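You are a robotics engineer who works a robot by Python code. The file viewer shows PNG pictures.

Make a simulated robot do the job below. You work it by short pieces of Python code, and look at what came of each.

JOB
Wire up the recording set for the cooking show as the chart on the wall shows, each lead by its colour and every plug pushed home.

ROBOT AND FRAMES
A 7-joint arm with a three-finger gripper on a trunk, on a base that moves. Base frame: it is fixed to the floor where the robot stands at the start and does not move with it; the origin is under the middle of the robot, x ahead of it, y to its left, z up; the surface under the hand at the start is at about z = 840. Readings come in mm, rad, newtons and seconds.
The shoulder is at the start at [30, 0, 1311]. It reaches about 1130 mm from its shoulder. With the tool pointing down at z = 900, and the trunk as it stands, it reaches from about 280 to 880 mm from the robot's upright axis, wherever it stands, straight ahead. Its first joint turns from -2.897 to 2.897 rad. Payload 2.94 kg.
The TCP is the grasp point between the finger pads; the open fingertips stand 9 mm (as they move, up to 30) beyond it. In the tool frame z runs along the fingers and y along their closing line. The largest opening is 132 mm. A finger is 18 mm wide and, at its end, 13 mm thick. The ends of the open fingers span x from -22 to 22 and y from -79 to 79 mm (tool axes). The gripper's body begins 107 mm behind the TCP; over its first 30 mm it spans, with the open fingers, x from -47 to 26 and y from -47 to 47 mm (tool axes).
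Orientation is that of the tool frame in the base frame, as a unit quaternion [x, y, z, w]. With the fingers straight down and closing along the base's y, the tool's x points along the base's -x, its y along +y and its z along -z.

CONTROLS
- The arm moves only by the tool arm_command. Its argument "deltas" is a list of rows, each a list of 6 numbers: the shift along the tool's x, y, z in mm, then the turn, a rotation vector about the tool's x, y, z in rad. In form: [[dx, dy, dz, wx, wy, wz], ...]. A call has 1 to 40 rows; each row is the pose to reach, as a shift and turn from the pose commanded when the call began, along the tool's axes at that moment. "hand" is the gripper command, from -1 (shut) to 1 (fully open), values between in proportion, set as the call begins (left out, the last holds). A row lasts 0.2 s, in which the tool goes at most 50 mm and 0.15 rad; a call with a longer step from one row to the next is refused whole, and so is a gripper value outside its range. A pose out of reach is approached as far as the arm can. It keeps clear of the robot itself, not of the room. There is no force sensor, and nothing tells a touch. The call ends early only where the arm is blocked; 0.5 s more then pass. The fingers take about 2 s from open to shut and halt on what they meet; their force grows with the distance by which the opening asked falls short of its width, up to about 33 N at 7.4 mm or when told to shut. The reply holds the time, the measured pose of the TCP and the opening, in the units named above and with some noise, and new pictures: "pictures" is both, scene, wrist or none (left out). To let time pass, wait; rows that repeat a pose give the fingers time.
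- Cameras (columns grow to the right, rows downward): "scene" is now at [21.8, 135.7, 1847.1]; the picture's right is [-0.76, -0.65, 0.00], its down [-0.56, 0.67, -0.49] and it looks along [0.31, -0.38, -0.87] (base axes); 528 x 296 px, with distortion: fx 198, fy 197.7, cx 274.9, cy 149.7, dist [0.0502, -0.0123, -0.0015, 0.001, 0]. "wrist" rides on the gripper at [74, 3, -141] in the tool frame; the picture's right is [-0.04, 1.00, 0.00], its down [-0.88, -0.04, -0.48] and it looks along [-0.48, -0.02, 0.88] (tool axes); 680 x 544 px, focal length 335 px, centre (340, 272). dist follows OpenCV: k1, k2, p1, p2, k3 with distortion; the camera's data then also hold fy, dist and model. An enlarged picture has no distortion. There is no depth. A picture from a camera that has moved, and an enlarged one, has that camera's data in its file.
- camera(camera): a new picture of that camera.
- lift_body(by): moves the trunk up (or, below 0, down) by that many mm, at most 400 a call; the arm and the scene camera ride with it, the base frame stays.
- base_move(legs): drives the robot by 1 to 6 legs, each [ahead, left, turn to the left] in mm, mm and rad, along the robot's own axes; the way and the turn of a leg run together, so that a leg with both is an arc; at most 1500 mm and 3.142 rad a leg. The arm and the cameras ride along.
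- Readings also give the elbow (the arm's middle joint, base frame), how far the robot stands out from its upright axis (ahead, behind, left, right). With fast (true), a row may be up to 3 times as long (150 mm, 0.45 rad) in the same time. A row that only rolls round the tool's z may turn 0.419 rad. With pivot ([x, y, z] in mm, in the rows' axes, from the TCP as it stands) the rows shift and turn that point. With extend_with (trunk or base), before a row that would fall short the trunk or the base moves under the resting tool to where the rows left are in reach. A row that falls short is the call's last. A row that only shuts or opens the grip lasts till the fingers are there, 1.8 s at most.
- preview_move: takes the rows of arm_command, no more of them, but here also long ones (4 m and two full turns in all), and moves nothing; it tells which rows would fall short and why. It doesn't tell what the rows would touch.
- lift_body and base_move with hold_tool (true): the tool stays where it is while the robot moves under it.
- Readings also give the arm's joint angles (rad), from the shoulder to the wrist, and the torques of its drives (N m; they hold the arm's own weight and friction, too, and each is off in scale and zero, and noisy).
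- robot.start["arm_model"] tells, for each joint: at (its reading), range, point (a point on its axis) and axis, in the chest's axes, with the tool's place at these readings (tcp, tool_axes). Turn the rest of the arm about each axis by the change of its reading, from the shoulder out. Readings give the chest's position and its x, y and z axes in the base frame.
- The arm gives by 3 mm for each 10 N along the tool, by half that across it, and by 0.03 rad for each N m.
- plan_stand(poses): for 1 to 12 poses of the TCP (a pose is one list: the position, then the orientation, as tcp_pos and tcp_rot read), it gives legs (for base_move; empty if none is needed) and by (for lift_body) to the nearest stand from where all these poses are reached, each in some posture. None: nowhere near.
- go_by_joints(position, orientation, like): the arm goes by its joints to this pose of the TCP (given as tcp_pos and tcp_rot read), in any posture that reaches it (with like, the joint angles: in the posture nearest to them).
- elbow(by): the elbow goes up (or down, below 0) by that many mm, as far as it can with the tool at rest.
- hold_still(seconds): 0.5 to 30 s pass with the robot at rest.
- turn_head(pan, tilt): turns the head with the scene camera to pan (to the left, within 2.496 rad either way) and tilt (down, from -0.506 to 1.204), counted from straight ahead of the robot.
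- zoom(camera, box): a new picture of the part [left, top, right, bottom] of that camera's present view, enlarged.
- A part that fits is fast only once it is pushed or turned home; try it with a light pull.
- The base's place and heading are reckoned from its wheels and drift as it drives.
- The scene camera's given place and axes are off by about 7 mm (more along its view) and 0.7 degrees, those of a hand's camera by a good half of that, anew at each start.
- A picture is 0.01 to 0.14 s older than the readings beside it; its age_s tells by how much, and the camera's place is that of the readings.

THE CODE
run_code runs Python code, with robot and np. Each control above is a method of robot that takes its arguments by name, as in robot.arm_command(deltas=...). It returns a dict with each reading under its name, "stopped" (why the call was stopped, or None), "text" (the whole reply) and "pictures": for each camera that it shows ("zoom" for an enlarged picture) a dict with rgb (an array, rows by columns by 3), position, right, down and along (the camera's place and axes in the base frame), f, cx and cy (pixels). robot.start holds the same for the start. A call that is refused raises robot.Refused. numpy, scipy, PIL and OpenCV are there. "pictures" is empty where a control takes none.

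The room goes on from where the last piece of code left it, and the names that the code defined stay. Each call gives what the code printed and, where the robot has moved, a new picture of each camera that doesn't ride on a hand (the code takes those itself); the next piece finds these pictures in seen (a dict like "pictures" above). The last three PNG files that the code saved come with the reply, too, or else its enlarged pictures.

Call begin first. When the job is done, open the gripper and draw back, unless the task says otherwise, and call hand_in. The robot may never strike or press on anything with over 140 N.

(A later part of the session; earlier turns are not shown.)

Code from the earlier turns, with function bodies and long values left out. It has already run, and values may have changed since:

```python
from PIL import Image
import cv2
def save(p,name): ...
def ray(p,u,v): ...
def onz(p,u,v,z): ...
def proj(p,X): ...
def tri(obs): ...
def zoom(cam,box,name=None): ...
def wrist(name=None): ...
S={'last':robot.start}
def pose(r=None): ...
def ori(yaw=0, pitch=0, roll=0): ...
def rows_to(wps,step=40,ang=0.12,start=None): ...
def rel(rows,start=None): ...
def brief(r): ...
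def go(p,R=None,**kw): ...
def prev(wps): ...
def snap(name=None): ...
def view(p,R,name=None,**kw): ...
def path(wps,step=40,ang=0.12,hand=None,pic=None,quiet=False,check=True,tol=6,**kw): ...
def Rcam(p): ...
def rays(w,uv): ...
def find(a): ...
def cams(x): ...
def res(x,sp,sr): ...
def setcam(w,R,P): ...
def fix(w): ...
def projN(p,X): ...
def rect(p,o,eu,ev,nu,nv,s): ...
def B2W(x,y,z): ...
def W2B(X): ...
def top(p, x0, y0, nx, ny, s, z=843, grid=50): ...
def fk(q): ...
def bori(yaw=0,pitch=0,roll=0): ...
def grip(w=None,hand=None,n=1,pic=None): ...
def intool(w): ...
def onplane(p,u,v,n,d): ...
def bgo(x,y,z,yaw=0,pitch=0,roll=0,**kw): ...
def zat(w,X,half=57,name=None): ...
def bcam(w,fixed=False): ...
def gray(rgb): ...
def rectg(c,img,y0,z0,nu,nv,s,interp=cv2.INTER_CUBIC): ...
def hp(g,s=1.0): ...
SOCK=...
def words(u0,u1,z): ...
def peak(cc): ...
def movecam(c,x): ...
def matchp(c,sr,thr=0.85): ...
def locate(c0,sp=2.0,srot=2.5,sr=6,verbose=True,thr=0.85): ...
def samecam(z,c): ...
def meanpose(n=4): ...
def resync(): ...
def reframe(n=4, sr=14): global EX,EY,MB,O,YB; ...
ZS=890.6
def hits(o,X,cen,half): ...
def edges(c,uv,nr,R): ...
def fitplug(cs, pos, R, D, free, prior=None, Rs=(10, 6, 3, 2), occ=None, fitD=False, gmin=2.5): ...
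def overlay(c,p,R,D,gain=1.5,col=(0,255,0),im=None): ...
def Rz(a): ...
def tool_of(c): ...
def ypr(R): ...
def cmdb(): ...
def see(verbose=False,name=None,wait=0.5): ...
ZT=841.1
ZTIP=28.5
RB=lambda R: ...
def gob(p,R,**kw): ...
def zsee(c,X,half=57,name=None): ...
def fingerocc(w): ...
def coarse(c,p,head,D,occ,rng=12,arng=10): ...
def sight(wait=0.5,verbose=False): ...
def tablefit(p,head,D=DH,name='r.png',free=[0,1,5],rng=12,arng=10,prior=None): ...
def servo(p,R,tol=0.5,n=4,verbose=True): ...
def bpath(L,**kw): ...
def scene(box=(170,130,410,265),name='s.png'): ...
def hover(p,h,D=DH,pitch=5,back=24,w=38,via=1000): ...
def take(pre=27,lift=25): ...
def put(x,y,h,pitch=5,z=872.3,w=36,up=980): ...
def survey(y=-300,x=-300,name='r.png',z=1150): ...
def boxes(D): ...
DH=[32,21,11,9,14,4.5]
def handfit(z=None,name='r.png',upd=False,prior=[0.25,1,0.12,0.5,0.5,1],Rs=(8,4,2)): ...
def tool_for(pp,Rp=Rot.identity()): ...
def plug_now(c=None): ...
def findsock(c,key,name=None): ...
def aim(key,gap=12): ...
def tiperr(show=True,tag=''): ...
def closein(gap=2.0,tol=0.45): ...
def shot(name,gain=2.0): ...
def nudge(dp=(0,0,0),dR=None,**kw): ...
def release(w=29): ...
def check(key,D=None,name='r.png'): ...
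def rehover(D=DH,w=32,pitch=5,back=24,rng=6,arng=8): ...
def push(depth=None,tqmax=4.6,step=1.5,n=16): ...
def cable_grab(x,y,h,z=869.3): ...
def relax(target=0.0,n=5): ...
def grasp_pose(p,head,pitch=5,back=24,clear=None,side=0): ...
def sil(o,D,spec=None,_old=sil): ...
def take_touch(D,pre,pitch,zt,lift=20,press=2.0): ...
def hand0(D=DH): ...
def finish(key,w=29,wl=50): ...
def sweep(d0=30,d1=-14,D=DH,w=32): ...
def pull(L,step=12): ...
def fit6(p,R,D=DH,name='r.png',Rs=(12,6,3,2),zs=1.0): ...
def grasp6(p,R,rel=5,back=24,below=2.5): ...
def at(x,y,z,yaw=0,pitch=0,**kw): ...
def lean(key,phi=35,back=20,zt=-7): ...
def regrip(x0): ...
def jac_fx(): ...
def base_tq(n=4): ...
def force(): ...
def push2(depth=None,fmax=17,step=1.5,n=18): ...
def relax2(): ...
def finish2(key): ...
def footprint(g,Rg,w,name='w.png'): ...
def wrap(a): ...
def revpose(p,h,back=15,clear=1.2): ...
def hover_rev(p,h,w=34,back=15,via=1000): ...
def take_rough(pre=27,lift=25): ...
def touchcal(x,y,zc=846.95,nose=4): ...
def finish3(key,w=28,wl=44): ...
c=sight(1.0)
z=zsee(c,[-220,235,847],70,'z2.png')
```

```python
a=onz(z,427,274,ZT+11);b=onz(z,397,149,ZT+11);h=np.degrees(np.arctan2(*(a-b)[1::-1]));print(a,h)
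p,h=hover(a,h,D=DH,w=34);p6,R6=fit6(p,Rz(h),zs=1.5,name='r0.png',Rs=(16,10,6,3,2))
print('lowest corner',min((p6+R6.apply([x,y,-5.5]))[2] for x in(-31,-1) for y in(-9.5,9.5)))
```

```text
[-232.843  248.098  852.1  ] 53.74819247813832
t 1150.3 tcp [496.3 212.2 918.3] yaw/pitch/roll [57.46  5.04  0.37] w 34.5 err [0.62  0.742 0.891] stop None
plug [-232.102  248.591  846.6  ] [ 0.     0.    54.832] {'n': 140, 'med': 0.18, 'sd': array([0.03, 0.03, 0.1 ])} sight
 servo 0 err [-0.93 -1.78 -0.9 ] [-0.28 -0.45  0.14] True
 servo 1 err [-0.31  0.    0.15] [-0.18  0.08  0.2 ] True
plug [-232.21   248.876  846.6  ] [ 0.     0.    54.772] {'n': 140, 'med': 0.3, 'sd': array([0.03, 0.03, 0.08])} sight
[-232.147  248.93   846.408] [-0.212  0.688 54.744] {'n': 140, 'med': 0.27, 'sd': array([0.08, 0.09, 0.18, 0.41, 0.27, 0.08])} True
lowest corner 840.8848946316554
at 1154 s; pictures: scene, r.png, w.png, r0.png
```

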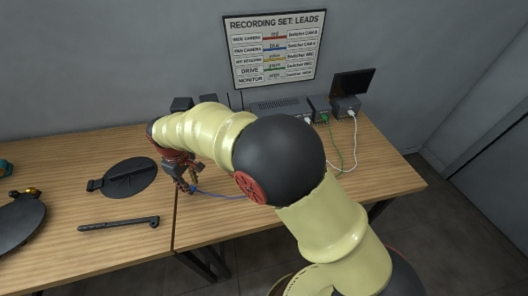

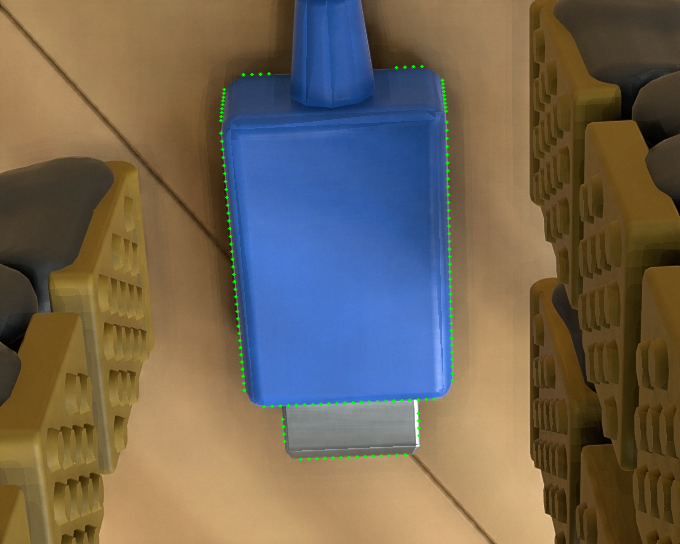

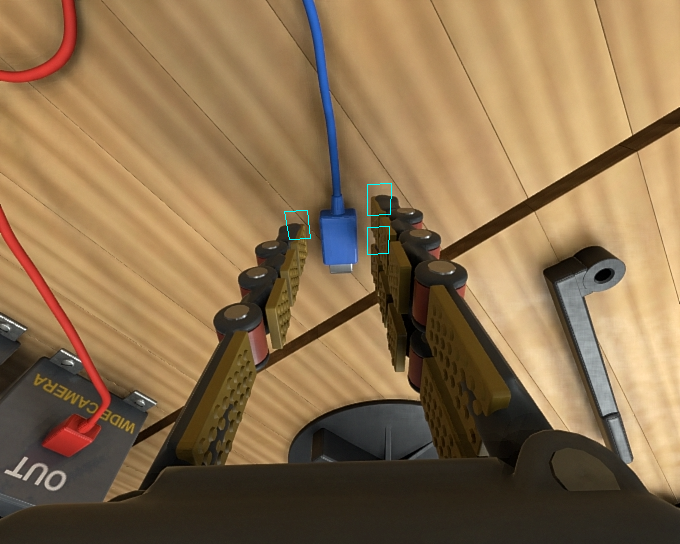

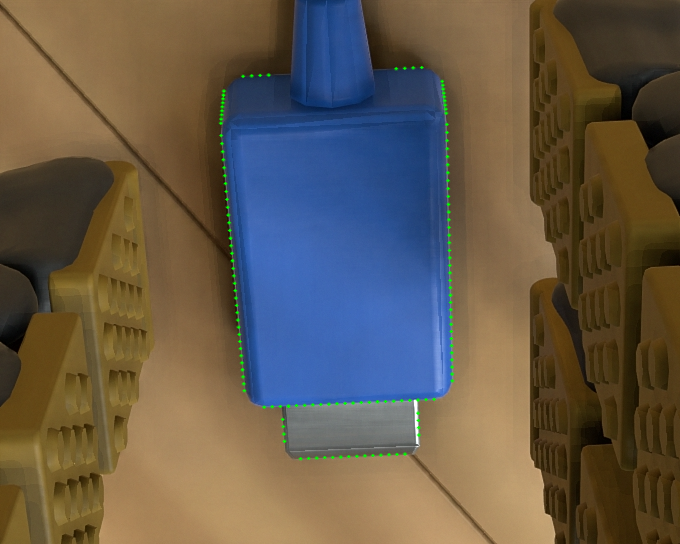

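```python
take(pre=27,lift=25);hand0(DH);handfit(S['g1'],None)
bpath([(-230,190,980,45,5),(-180,60,1010,15,5),(-120,-60,990,-5,5),(-70,-90,950,0,5)],step=16,ang=0.08)
aim('CAMA');base_tq()
```

```text
before closing [1.063 1.413 1.416] [54.68  5.17  0.25]
closed [0.831 1.587 1.488] [54.68  5.09  0.27] 20.8
lifted 20.8
in hand [-22.824   0.25   29.439] [-0.296  5.089 -0.322] {'n': 140, 'med': 0.58, 'sd': array([0.03, 0.03, 0.1 ])}
 hand shift [ 0.05  0.03 -0.12] [-0.02  0.31 -0.01] 140 0.5
t 1169.7 tcp [694.6 -91.3 949.7] yaw/pitch/roll [ 3.32  4.58 -0.25] w 21.2 err [-0.448  1.282 -0.3  ] stop None
t 1171.8 tcp [718.8 -90.  916.5] yaw/pitch/roll [3.91 4.82 0.29] w 21.2 err [ 0.094  1.811 -1.397] stop None
 servo 0 err [ 0.44 -1.68  1.33] [-0.08 -0.32  0.19] True
 servo 1 err [-0.    0.66  0.1 ] [ 0.11  0.07 -0.31] True
 servo 2 err [ 0.17  0.54 -0.13] [-0.32  0.15  0.19] True
 servo 3 err [-0.06 -0.61 -0.33] [ 0.21 -0.03  0.21] True
locate n 19 d [-1.56  0.58  1.58  0.74 -0.83 -0.5 ] sd [0.18 0.11 0.13 0.31 1.05 0.29] rms 0.055
 hand shift [-0.01  0.13 -0.12] [-0.11 -0.07  0.34] 136 0.73
 socket CAMA [ 0.    0.15 -0.06] ncc 0.95
tip - socket [-11.958   0.239   0.37 ] plug rpy [-0.206  0.032 -0.208]
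baseline [ -0.143 -31.23  -24.482 -13.685   0.092  -0.078   0.023] per N [ 0.059 -0.072 -0.278 -0.411 -0.023 -0.293  0.   ]
at 1177 s; pictures: scene, z2.png, w.png, z1.png
```

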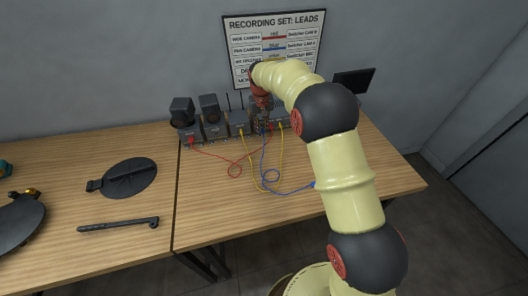

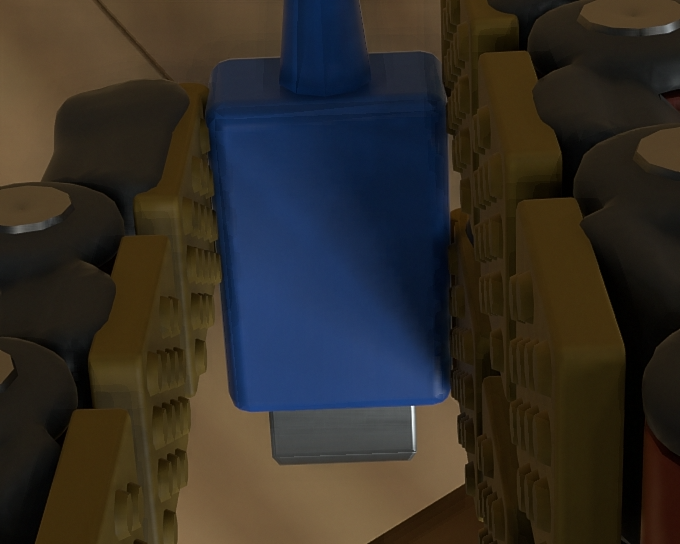

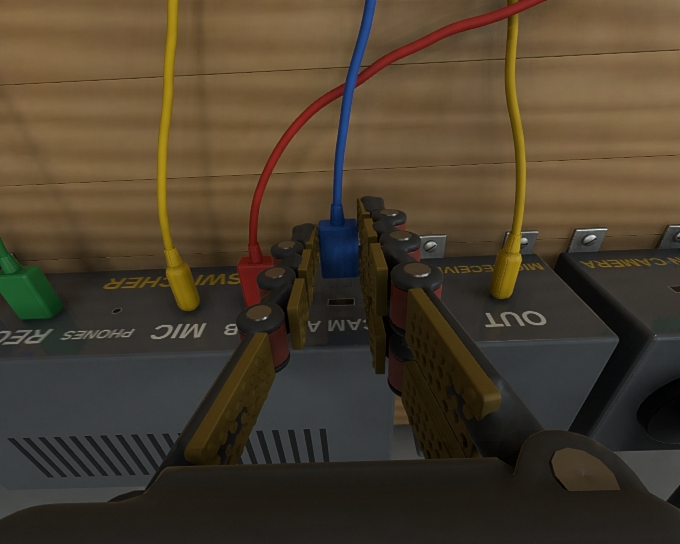

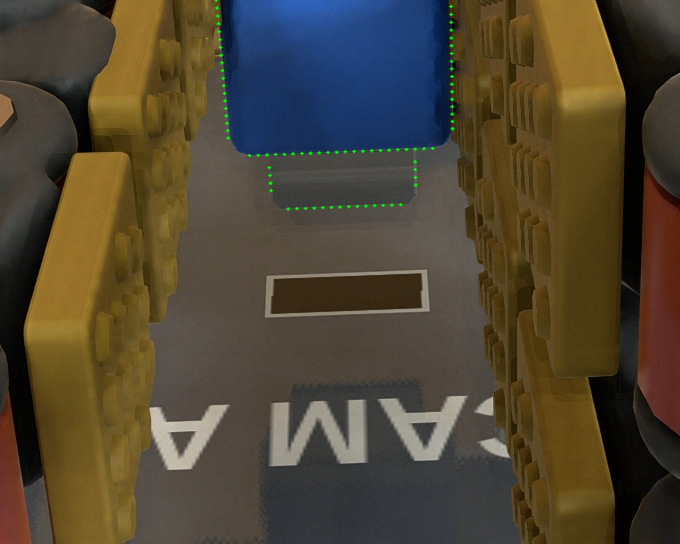

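```python
handfit(name=None,upd=True);print(S['inh'][0]); S['sock']=S['sock']+[0,0,-0.2]; print(S['sock']);closein(); base_tq(3); e=push2(depth=4.4,step=1.2); relax2()
c=sight();z=zsee(c,[-14,SOCK['CAMA'],ZS]);Image.fromarray(np.clip(z['rgb']*1.8,0,255).astype(np.uint8)).save('z1.png');save(c,'w.png')
```

```text
hand shift [-0.01  0.12 -0.13] [-0.07  0.05  0.33] 134 0.61
[-22.809   0.366  29.57 ]
[  0.    -90.155 890.345]
 tip [-11.95   0.43   0.39] rpy [-0.28  0.08  0.12] cmd [-45.79 -91.66 919.21] w 21.0 fix True tq [-0.18, -30.66, -24.7, -13.27, 0.05, -0.08, 0.01]
 tip [-2.04 -0.29 -0.22] rpy [-0.27  0.06  0.13] cmd [-35.84 -92.1  918.82] w 21.0 fix True tq [-0.11, -31.96, -24.64, -13.75, 0.1, -0.11, -0.02]
baseline [  0.187 -31.833 -24.803 -13.807   0.077  -0.083   0.027] per N [ 0.058 -0.073 -0.276 -0.406 -0.023 -0.293  0.   ]
tip [-1.15 -0.43 -0.05] F -0.1 [-0.3  0.1  0.1] 21.0 True
tip [ 0.03 -0.51 -0.15] F 0.3 [-0.3 -0.   0.1] 21.0 True
tip [ 1.15 -0.59 -0.11] F 1.6 [-0.3  0.   0.1] 21.0 True
tip [ 1.62 -0.47 -0.07] F 2.5 [-0.3  0.2  0. ] 21.0 True
tip [ 2.43 -0.31 -0.09] F 4.0 [-0.3  0.3  0. ] 21.0 True
tip [ 3.38 -0.14 -0.07] F 6.6 [-0.3  0.4  0.1] 21.0 True
tip [ 3.67 -0.14 -0.06] F 7.8 [-0.2  0.5  0.2] 21.0 True
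tip [ 4.57 -0.13 -0.1 ] F 10.5 [-0.3  0.6  0.1] 21.0 True
relax [ 4.6  -0.13 -0.08] 1.6
at 1190 s; pictures: scene, z1.png, w.png
```

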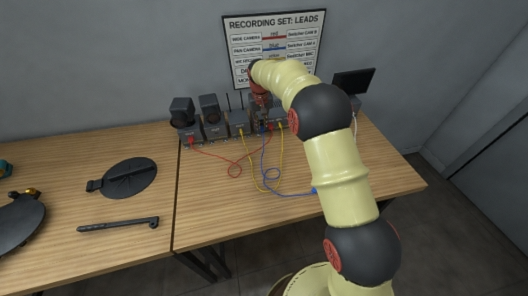

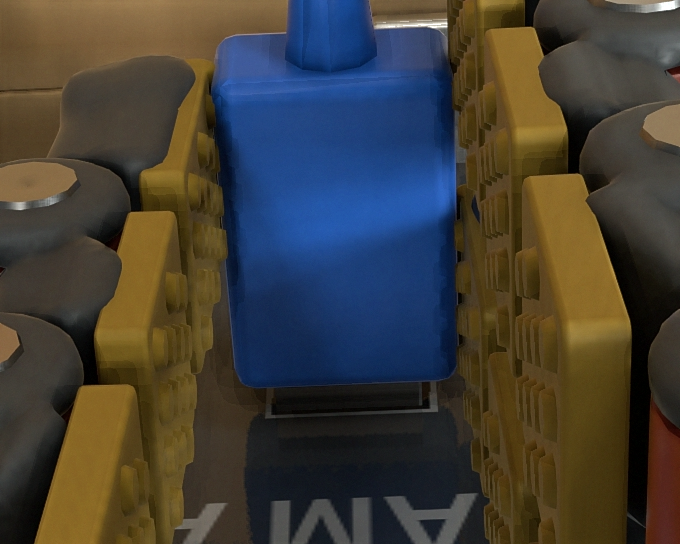

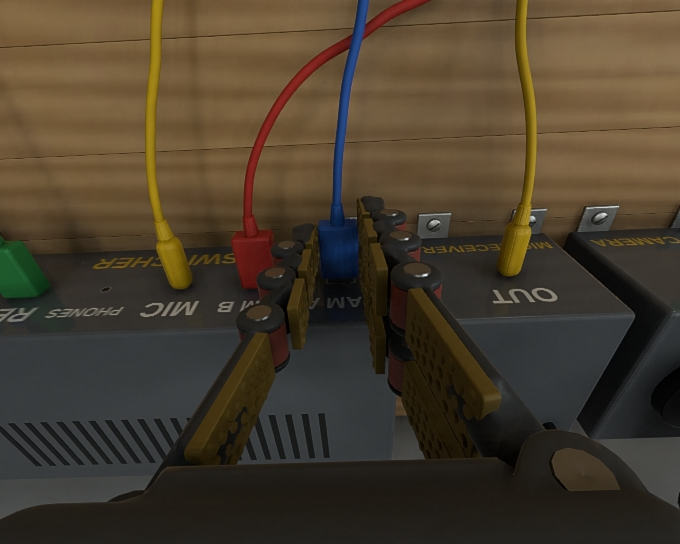

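```python
lean('CAMA')
```

```text
free plug [ -4.399 -90.42  890.6  ] [ 0.001 -0.797 -0.176] {'n': 118, 'med': 0.5, 'sd': array([0.06, 0.04, 0.56, 0.11])}
 servo 0 err [ 0.86 -0.33  0.09] [ 0.11 -0.03 -0.24] True
 servo 1 err [ 0.03 -0.19 -0.  ] [ 0.1  -0.06 -0.24] True
free plug [ -4.006 -90.362 890.876] [-0.002 -1.133  0.039] {'n': 118, 'med': 0.19, 'sd': array([0.15, 0.03, 0.08, 0.13, 0.1 ])}
[-0.175, 0.075, 0.599, 1.536, -0.192, 0.326, 0.267]
at 1196 s; pictures: scene, z1.png, w.png, z2.png
```

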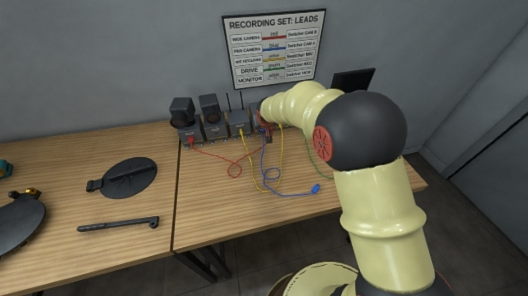

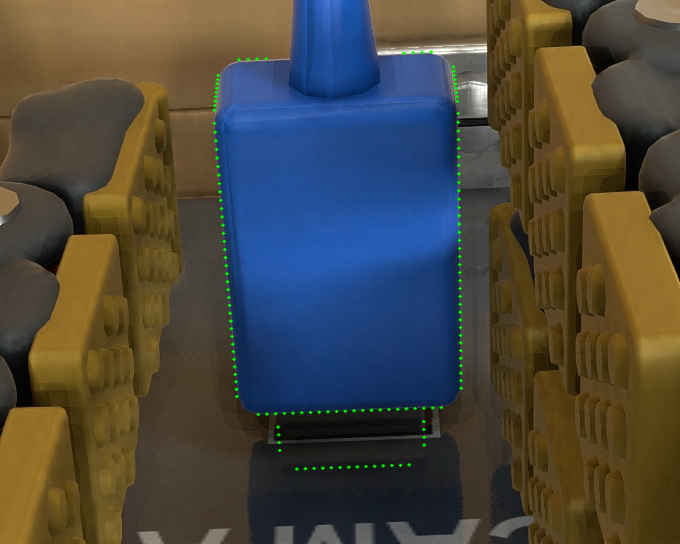

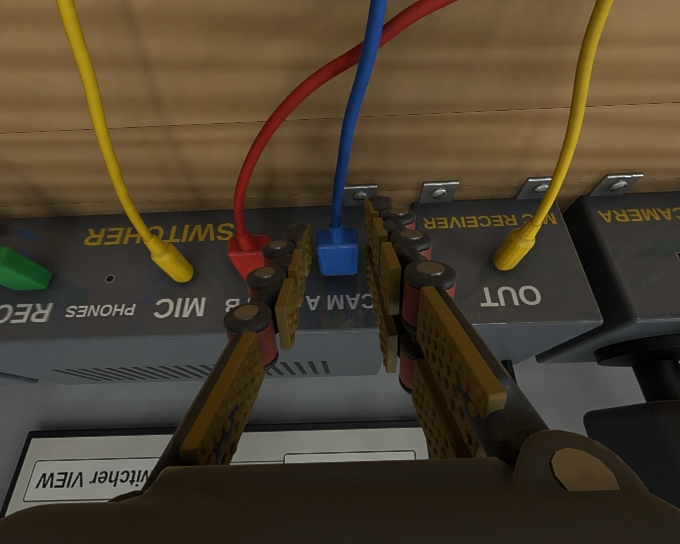

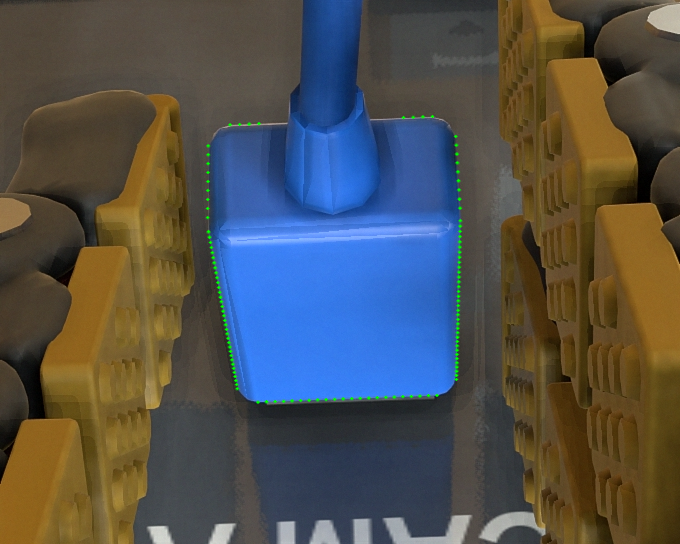

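```python
regrip(-4.2)
```

```text
width 21.5 [-0.1, -25.11, -24.42, -13.76, 0.08, -1.37, 0.09]
held plug [ -4.188 -90.186 890.949] [ 0.089 -1.195 -1.282] {'n': 118, 'med': 0.29, 'sd': array([0.05, 0.04, 0.04, 0.19, 0.12, 0.11])}
in hand [-20.944  -0.131  34.104] [-0.781 33.665 -1.805]
 tip [ 4.8  -0.24  0.8 ] rpy [ 0.1  -1.29 -1.36] cmd [-42.   -91.31 907.92] w 21.5 fix True tq [-0.79, -25.25, -22.89, -12.89, 0.05, -0.9, 0.08]
 tip [ 4.15 -0.24  0.81] rpy [ 0.11 -1.37 -1.25] cmd [-43.5  -91.31 907.92] w 21.5 fix True tq [-0.69, -25.44, -23.51, -11.79, 0.15, -0.43, 0.01]
 tip [ 0.67 -0.24  0.8 ] rpy [ 0.09 -1.21 -1.24] cmd [-45.   -91.31 907.92] w 21.5 fix True tq [0.21, -24.99, -23.96, -13.22, 0.03, -1.37, 0.03]
 tip [-0.43  0.05  0.85] rpy [ 0.09 -1.21 -1.25] cmd [-46.5  -91.31 907.92] w 21.5 fix True tq [-0.07, -24.68, -24.0, -13.32, 0.04, -1.43, 0.06]
 tip [-2.04 -0.32  1.07] rpy [ 0.09 -1.19 -1.26] cmd [-48.   -91.31 907.92] w 21.5 fix True tq [-0.16, -24.56, -23.18, -13.26, -0.02, -1.36, 0.06]
 hand shift [ 0.07  0.04 -0.08] [ 0.02 -0.02  0.1 ] 118 0.26
at 1203 s; pictures: scene, r.png
```

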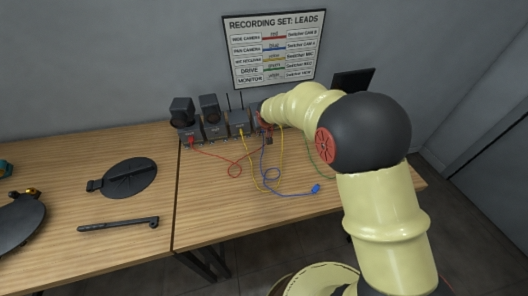

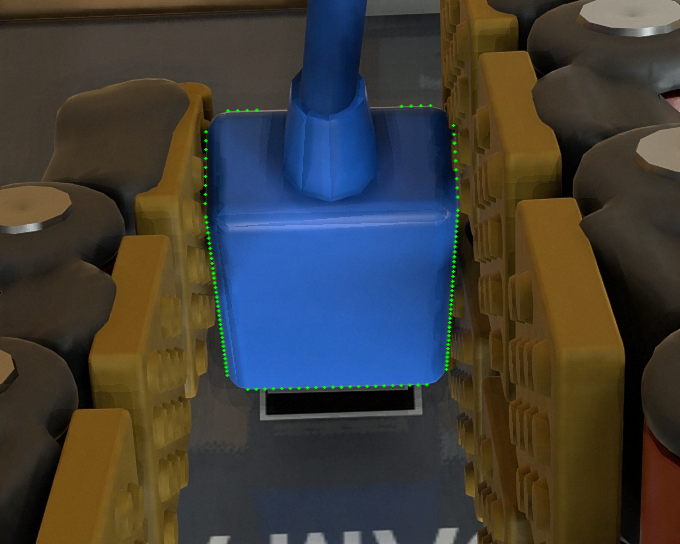

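```python
nudge([-15,0,8],step=8);nudge([-25,0,30],step=12)
bpath([(-125,-85,960,0,33),(-125,115,960,0,33)],step=25,quiet=True)
c=sight();save(c,'w.png');handfit(name='r.png',prior=[0.12,1,0.25,0.5,0.5,1]);print(S['last']['width'],tool_of(c)[0],S['last']['joint angles'])
```

```text
hand shift [ 0.06  0.08 -0.11] [0.04 0.08 0.2 ] 117 0.41
21.5 [-123.522  116.917  960.237] [-0.578, -0.009, 0.599, 1.501, -0.482, 0.586, 0.853]
at 1209 s; pictures: scene, w.png, r.png
```

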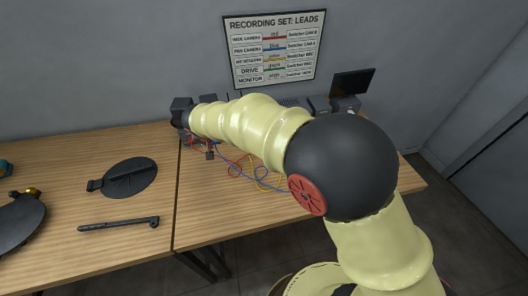

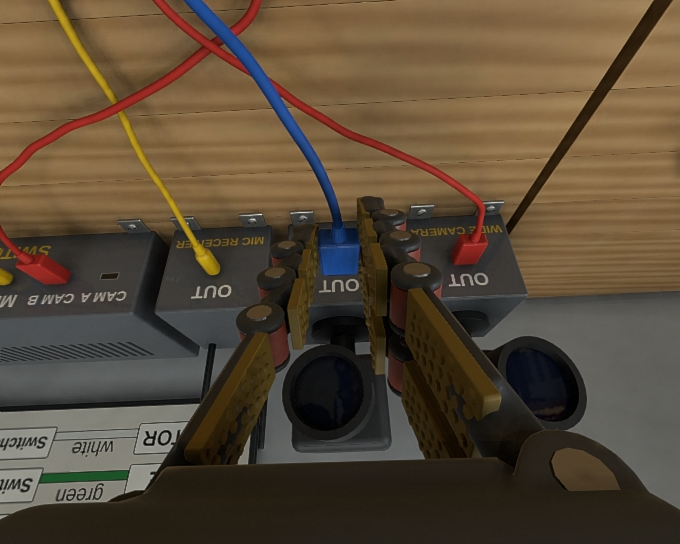

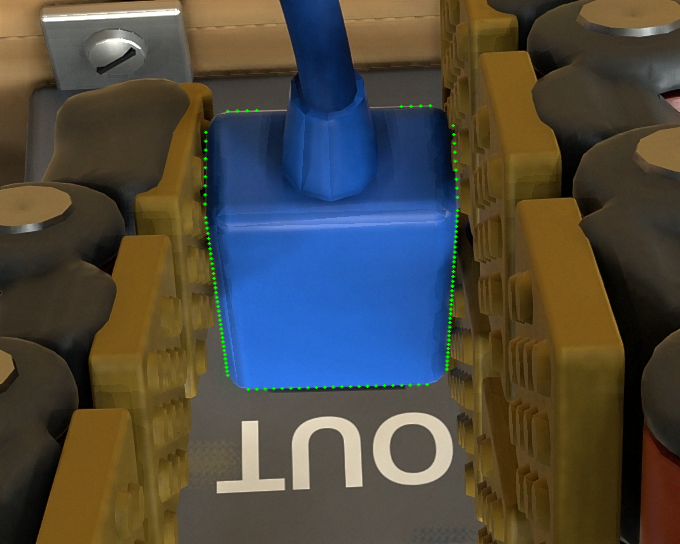

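```python
pt,Rt=tool_for([-55,SOCK['PAN'],ZS+12]);print(pt,ypr(Rt));gob(pt,Rt,step=12,quiet=True)
aim('PAN',gap=14)
```

```text
[-91.331 113.943 919.369] [ 1.5  33.67 -0.22]
t 1211.9 tcp [693.1 111.8 908.4] yaw/pitch/roll [ 4.9  33.39 -0.03] w 21.5 err [1.101 0.183 1.031] stop None
 servo 0 err [-0.6  -0.77 -0.16] [-0.14 -0.3   0.36] True
 servo 1 err [-0.12  0.   -0.28] [ 0.03  0.1  -0.15] True
locate n 14 d [ 0.1   0.05 -0.17 -1.04  0.25 -1.25] sd [0.17 0.23 0.29 0.46 1.52 0.83] rms 0.035
 hand shift [ 0.04  0.1  -0.06] [-0.05 -0.03  0.28] 118 0.33
 socket PAN [ 0.   -0.08  0.31] ncc 0.95
tip - socket [-13.855   0.185   0.052] plug rpy [-0.028 -0.105  0.15 ]
at 1213 s; pictures: scene, w.png, z1.png
```

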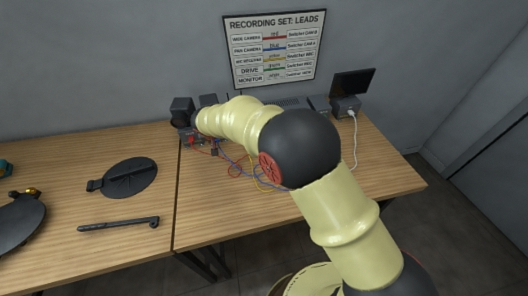

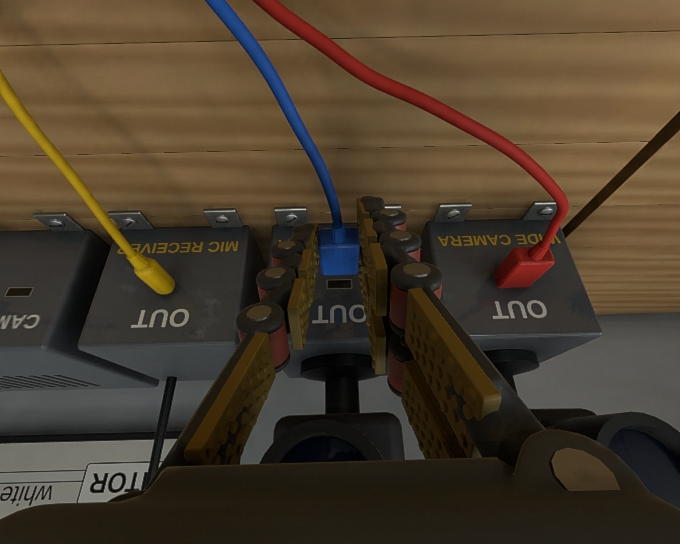

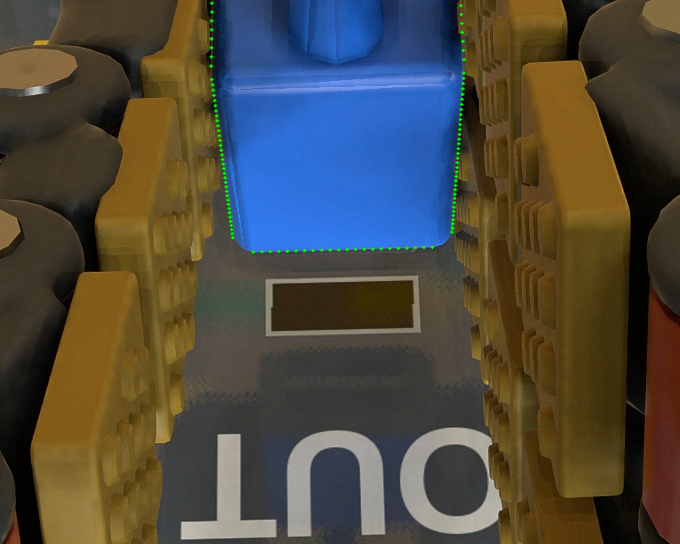

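```python
handfit(name=None,upd=True,prior=[0.12,1,0.25,0.5,0.5,1]); S['sock']=S['sock']+[0,0,0.2]; print(S['sock']);closein(); base_tq(3); e=push2()
c=sight();save(c,'w.png');z=zsee(c,[-14,SOCK['PAN'],ZS]);Image.fromarray(np.clip(z['rgb']*1.8,0,255).astype(np.uint8)).save('z1.png')
```

```text
hand shift [ 0.06  0.1  -0.1 ] [-0.06 -0.05  0.27] 117 0.29
[  0.    114.617 891.108]
 tip [-13.8    0.27  -0.18] rpy [-0.09 -0.15  0.43] cmd [-59.93 113.17 907.2 ] w 21.5 fix True tq [-0.16, -27.14, -25.19, -13.78, -0.34, -0.94, 0.0]
 tip [-2.23 -0.07 -0.43] rpy [-0.08 -0.18  0.44] cmd [-48.14 112.9  907.39] w 21.5 fix True tq [0.19, -27.79, -25.11, -14.02, -0.32, -0.91, 0.03]
baseline [  0.01  -27.737 -25.027 -13.743  -0.363  -0.9     0.07 ] per N [ 0.261 -0.066 -0.264 -0.382 -0.084 -0.161  0.001]
tip [-1.08 -0.13 -0.48] F 0.1 [-0.1 -0.2  0.5] 21.5 True
tip [ 0.64 -0.44 -0.06] F -0.3 [-0.1 -0.2  0.4] 21.5 True
tip [ 1.48  0.06 -0.04] F 2.2 [-0.1 -0.1  0.5] 21.5 True
tip [ 2.33 -0.09 -0.04] F 3.0 [-0.1 -0.1  0.5] 21.5 True
tip [ 3.2  -0.09 -0.04] F 5.8 [-0.2  0.1  0.5] 21.5 True
tip [ 3.96 -0.1  -0.04] F 6.8 [-0.2  0.1  0.5] 21.5 True
tip [ 4.72 -0.14 -0.05] F 9.4 [-0.1  0.2  0.5] 21.5 True
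tip [ 5.32 -0.14 -0.08] F 11.5 [-0.2  0.1  0.4] 21.5 True
tip [ 8.06  0.11 -0.11] F 9.0 [-0.2  0.   0.4] 21.5 True
tip [ 9.24  0.07 -0.13] F 8.8 [-0.1  0.   0.4] 21.5 True
tip [ 9.51  0.05 -0.15] F 11.0 [-0.1  0.1  0.4] 21.5 True
tip [ 9.58  0.02 -0.18] F 16.2 [-0.1  0.3  0.2] 21.5 True
at 1229 s; pictures: scene, w.png, z1.png
```

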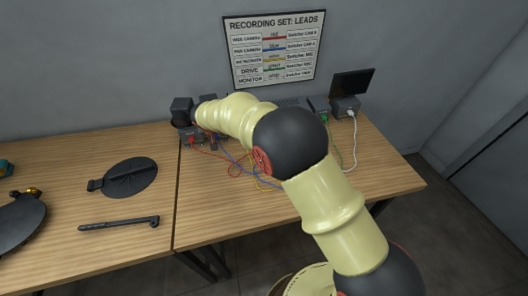

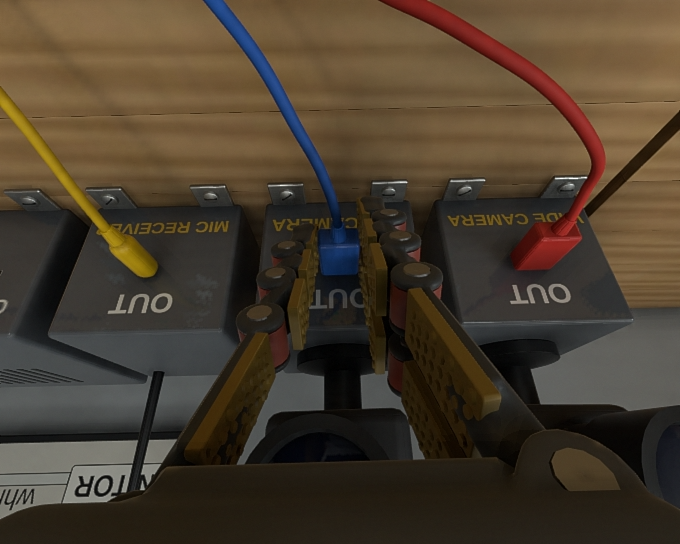

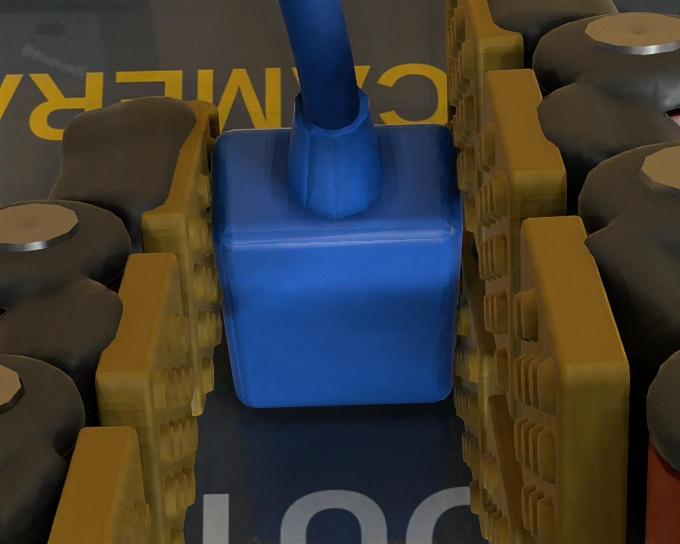

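```python
finish2('PAN');save(S['cam'],'w.png')
```

```text
[ 9.605  0.008 -0.193] 19.313682463970952
relax [ 9.62  0.02 -0.17] 10.8
relax [ 9.62  0.03 -0.14] 6.0
relax [ 9.61  0.03 -0.11] -0.4
pull [ 9.592  0.014 -0.096] -3.4587162927107307
[ 9.585  0.033 -0.118] -0.1241181305092327
PAN body front at [0.51 0.05 0.  ] [0.   0.   0.62] {'n': 118, 'med': 0.17, 'sd': array([0.04, 0.04, 0.11])}
at 1241 s; pictures: scene, z1.png, w.png
```

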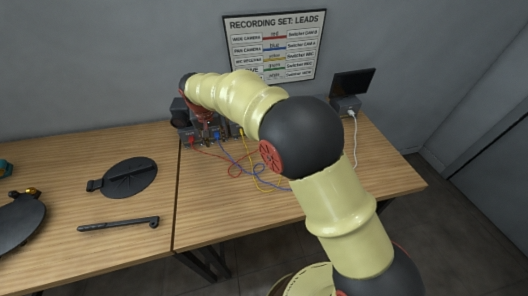

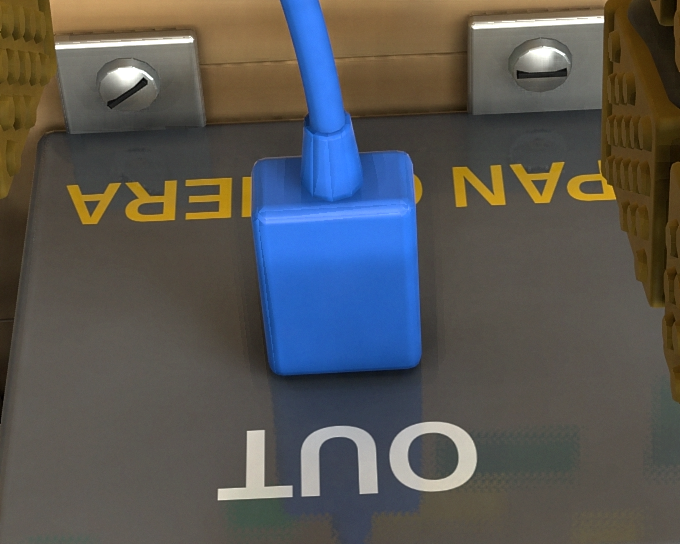

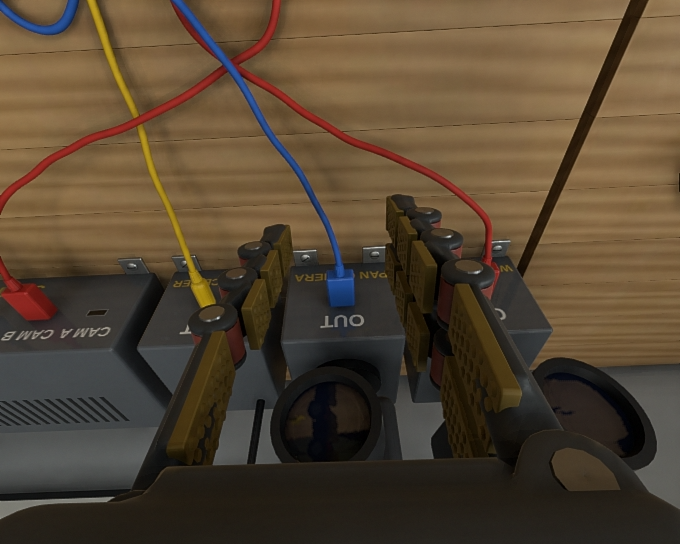

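```python
bpath([(-160,100,1000,0,12),(-250,-60,1040,0,5),(-300,-170,1040,0,5)],step=35,quiet=True)
c=sight();save(c,'w.png');print(S['fixed']);scene()
```

```text
True
at 1245 s; pictures: scene, w.png, s.png
```

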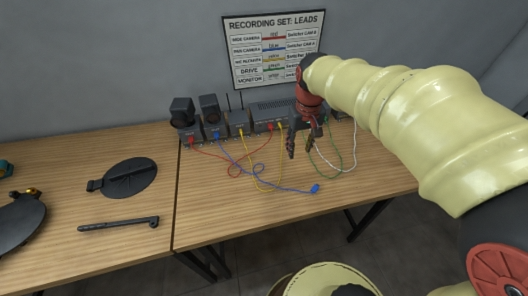

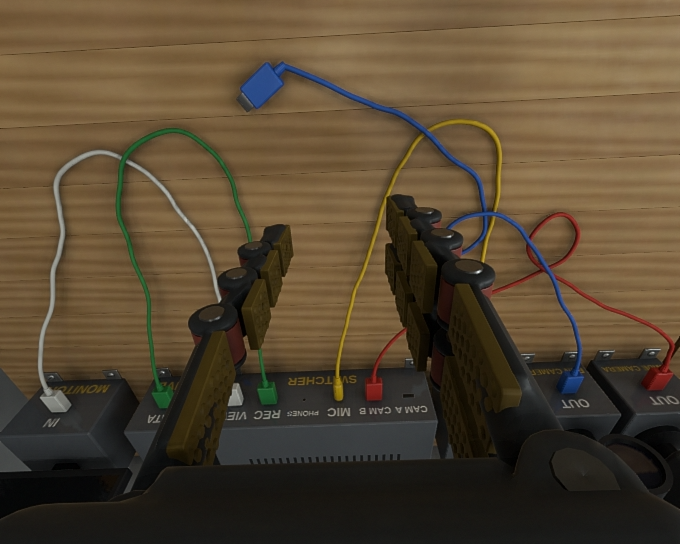

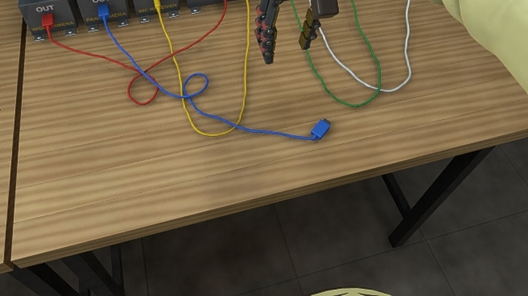

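```python
c=S['cam'];a=onz(c,248,99,ZT+5.5);b=onz(c,274,70,ZT+5.5);h=np.degrees(np.arctan2(*(a-b)[[1,0]]));print(a,b,h)
p,h=hover(a,h,D=DH,w=34);print(S['last']['joint angles'])
```

```text
[-352.569 -242.772  846.6  ] [-372.922 -216.975  846.6  ] -51.727598775602836
t 1249.0 tcp [ 402.6 -242.4  916.7] yaw/pitch/roll [-47.85   4.72  -0.17] w 34.3 err [-3.012  1.939 -0.709] stop None
plug [-353.264 -242.433  846.6  ] [  0.     0.   -55.17] {'n': 140, 'med': 0.27, 'sd': array([0.04, 0.04, 0.11])} sight
 servo 0 err [ 2.46 -1.52  1.46] [-0.24 -0.53 -0.05] False
 servo 1 err [ 0.46 -0.19 -0.85] [ 0.08  0.09 -0.12] False
 servo 2 err [-0.78 -0.26 -0.08] [-0.07  0.25 -0.1 ] False
plug [-352.497 -243.385  846.6  ] [  0.      0.    -55.299] {'n': 140, 'med': 0.3, 'sd': array([0.03, 0.03, 0.08])} readings
[0.075, -0.372, 0.614, 2.009, -0.087, 0.829, 0.878]
at 1254 s; pictures: scene, r.png, w.png
```

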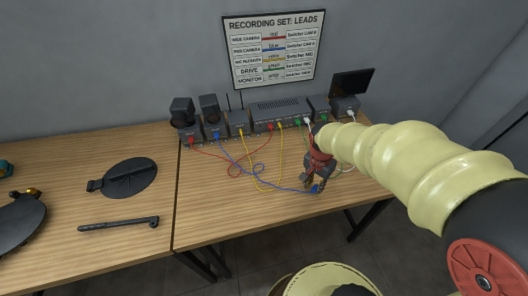

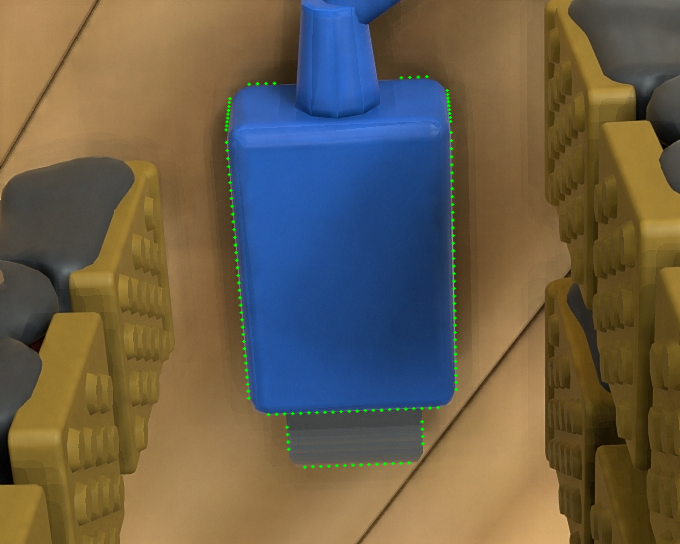

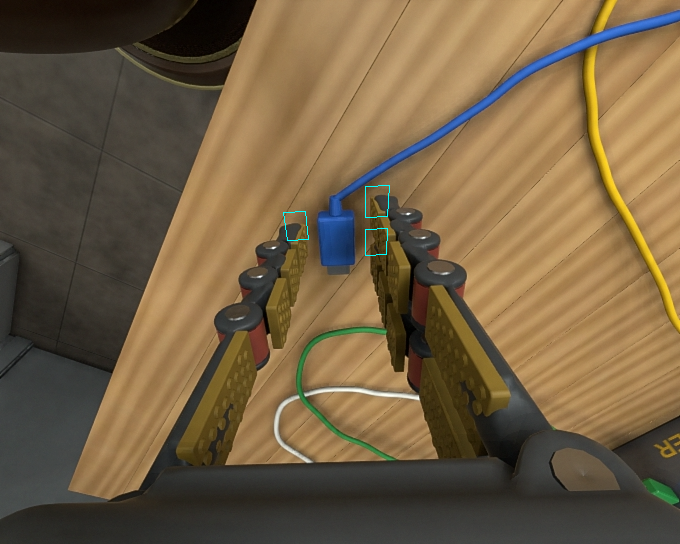

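```python
g,Rg,p,h=S['grasp'];q=fit6(p,Rz(h),DH,name=None)
c=S['cam'];z=zsee(c,p+Rz(h).apply([-35,8,0]),57);im=np.clip(z['rgb']*1.5,0,255).astype(np.uint8).copy()
for w,col in((27,(0,255,255)),(21,(255,0,255))):
  for x0,x1,s in((-9,9,-1),(-22,-4,1),(4,22,1)):
    Q=np.array([g+Rg.apply([x,s*y,ZTIP]) for x,y in((x0,w/2),(x1,w/2),(x1,w/2+13),(x0,w/2+13))]);Q[:,2]=ZT+3
    cv2.polylines(im,[projN(z,Q).round().astype(np.int32)],True,col,1)
Image.fromarray(im).save('r.png')
```

```text
[-352.422 -243.491  846.179] [  0.474   1.443 -55.351] {'n': 140, 'med': 0.26, 'sd': array([0.07, 0.1 , 0.18, 0.43, 0.31, 0.08])} False
at 1255 s; pictures: scene, r.png
```

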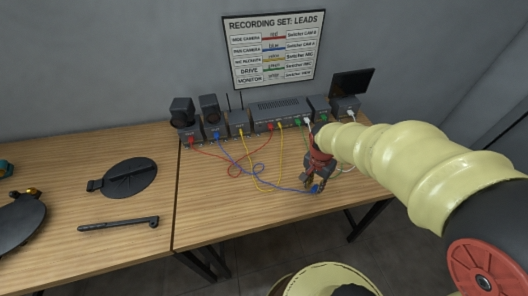

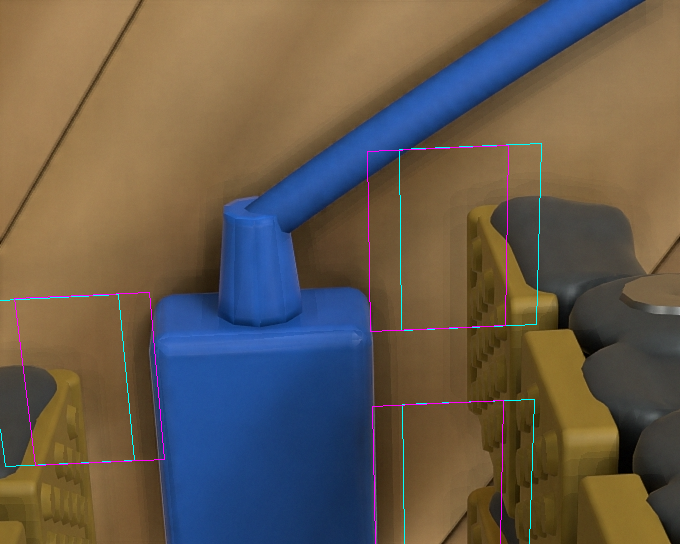

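```python
print(ZTIP);take_touch(DH,33,5,28.2,press=1.5);hand0(DH);save(S['cam'],'w.png')
```

```text
28.5
plug [-353.066 -243.692  846.6  ] [  0.      0.    -55.331] {'n': 140, 'med': 0.49, 'sd': array([0.03, 0.03, 0.11])} readings
at 6 above [ 0.841 -0.771  5.191]
pressed [ 1.405  0.1   -0.6  ] [ -0.26 -10.12 -16.18  -9.8    0.37   0.2   -0.01]
closed [ 0.762  0.225 -1.277] [-55.72   5.18   0.19] 21.0 False
lifted 21.0
in hand [-24.636   0.375  26.844] [-0.192  5.177 -0.069] {'n': 140, 'med': 0.54, 'sd': array([0.03, 0.03, 0.09])}
at 1262 s; pictures: scene, z1.png, z2.png, w.png
```

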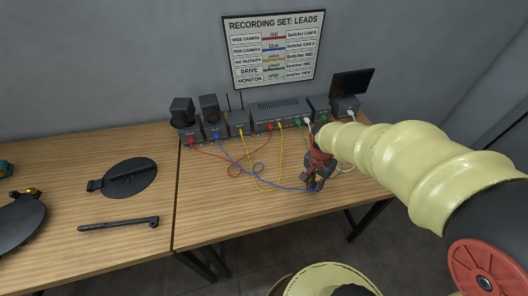

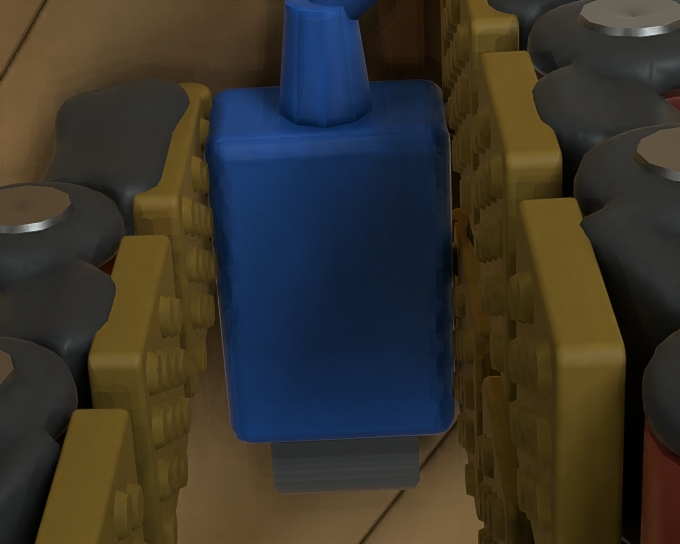

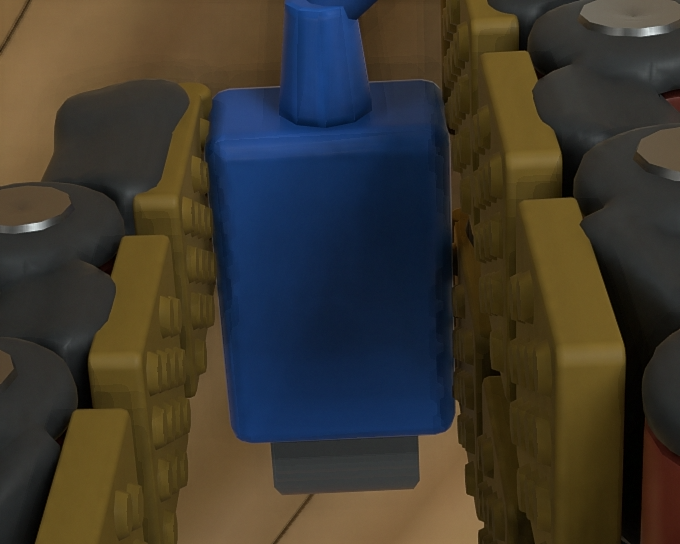

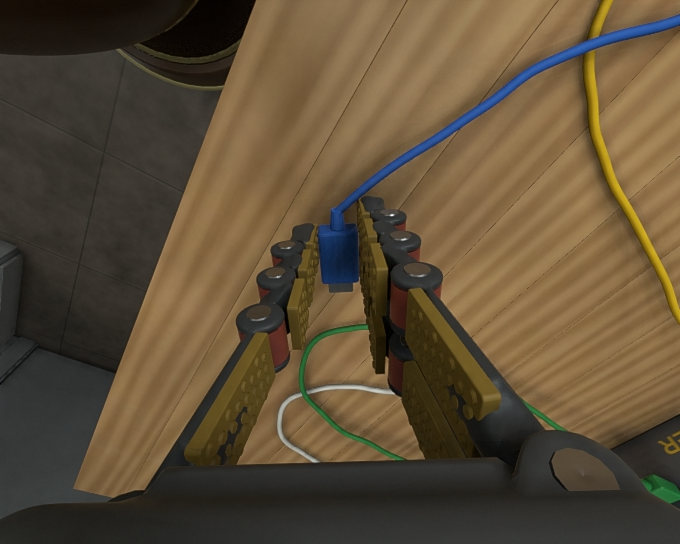

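```python
bpath([(-365,-222,945,-55,5),(-330,-190,960,-25,5),(-260,-140,965,0,5),(-125,-75,960,0,5)],step=25,quiet=True)
c=sight(0.8,True);save(c,'w.png');handfit(name='r.png');scene()
im=rect(c,[10,60,846],[0,-1,0],[-1,0,0],750,600,3.0).copy()
for x in range(-180,1,20):
    v=int(round((10-x)*3));cv2.line(im,(0,v),(8,v),(0,255,255),1);cv2.putText(im,str(x),(10,v+4),0,0.4,(0,255,255),1)
for y in range(-180,61,20):
    u=int(round((60-y)*3));cv2.line(im,(u,0),(u,8),(0,255,255),1);cv2.putText(im,str(y),(u-14,20),0,0.4,(0,255,255),1)
Image.fromarray(im).save('z1.png')
```

```text
locate n 21 d [-0.98  0.01  1.53  0.62 -1.    0.89] sd [0.29 0.16 0.29 0.28 1.42 0.32] rms 0.039
 hand shift [-0.01 -0.09 -0.13] [-0.16  0.11 -0.25] 140 0.52
at 1267 s; pictures: scene, r.png, s.png, z1.png
```

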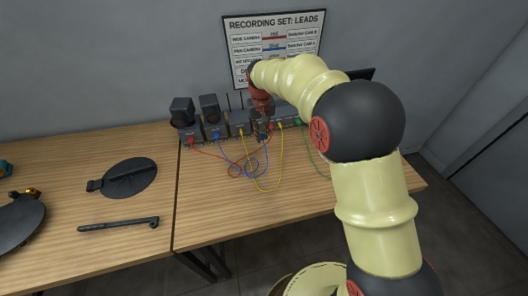

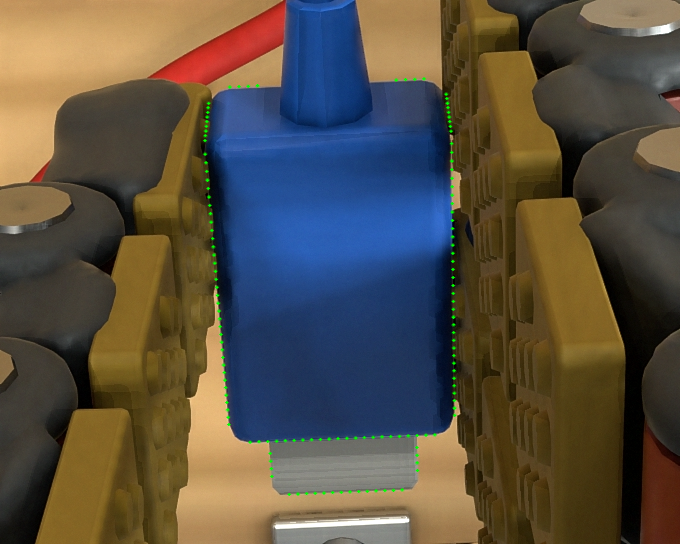

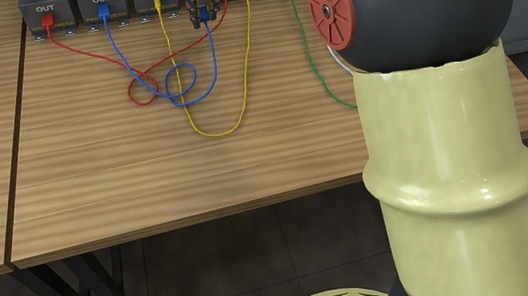

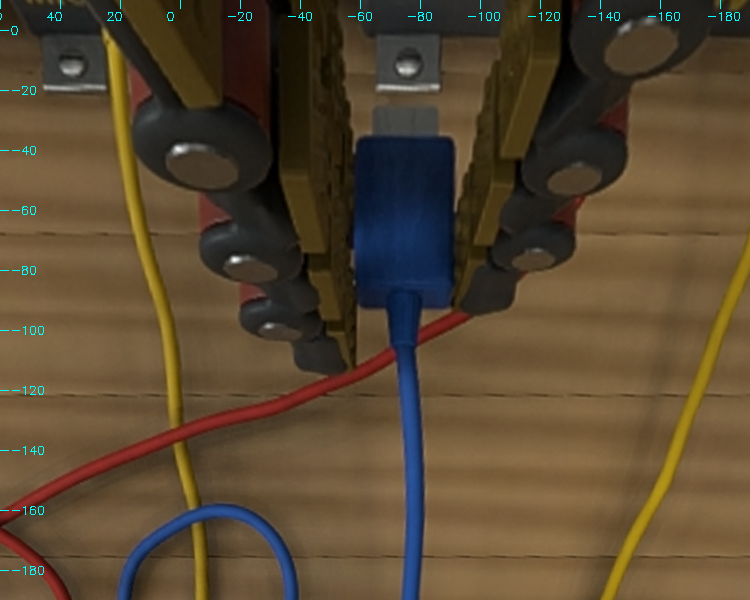

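```python
print(S['inh'][0]);inh=touchcal(-44,-62);print(inh[0]);save(S['cam'],'w.png');handfit(name='r.png')
```

```text
[-24.636   0.375  26.844]
875.52 [-44.147 -61.924 848.46 ] [0.15 4.2  0.27] [-31.54, -24.55, -13.1, 0.16, 0.05]
874.52 [-43.324 -62.091 847.61 ] [0.14 4.19 0.27] [-31.11, -24.48, -12.79, 0.14, 0.06]
873.52 [-43.473 -61.97  846.754] [0.15 4.2  0.27] [-31.28, -24.43, -12.99, 0.14, 0.06]
872.52 [-44.449 -61.573 846.449] [0.16 4.14 0.27] [-30.6, -23.87, -12.67, 0.15, 0.08]
871.52 [-44.384 -61.53  846.389] [0.15 4.   0.25] [-28.51, -22.4, -12.45, 0.22, -0.08]
870.52 [-44.06  -61.657 846.337] [0.17 3.91 0.29] [-27.63, -21.2, -11.26, 0.23, -0.25]
height correction 0.61
[-24.285   0.39   26.224]
 hand shift [-0.02 -0.07 -0.14] [-0.22  0.16 -0.23] 140 0.53
at 1279 s; pictures: scene, w.png, r.png
```

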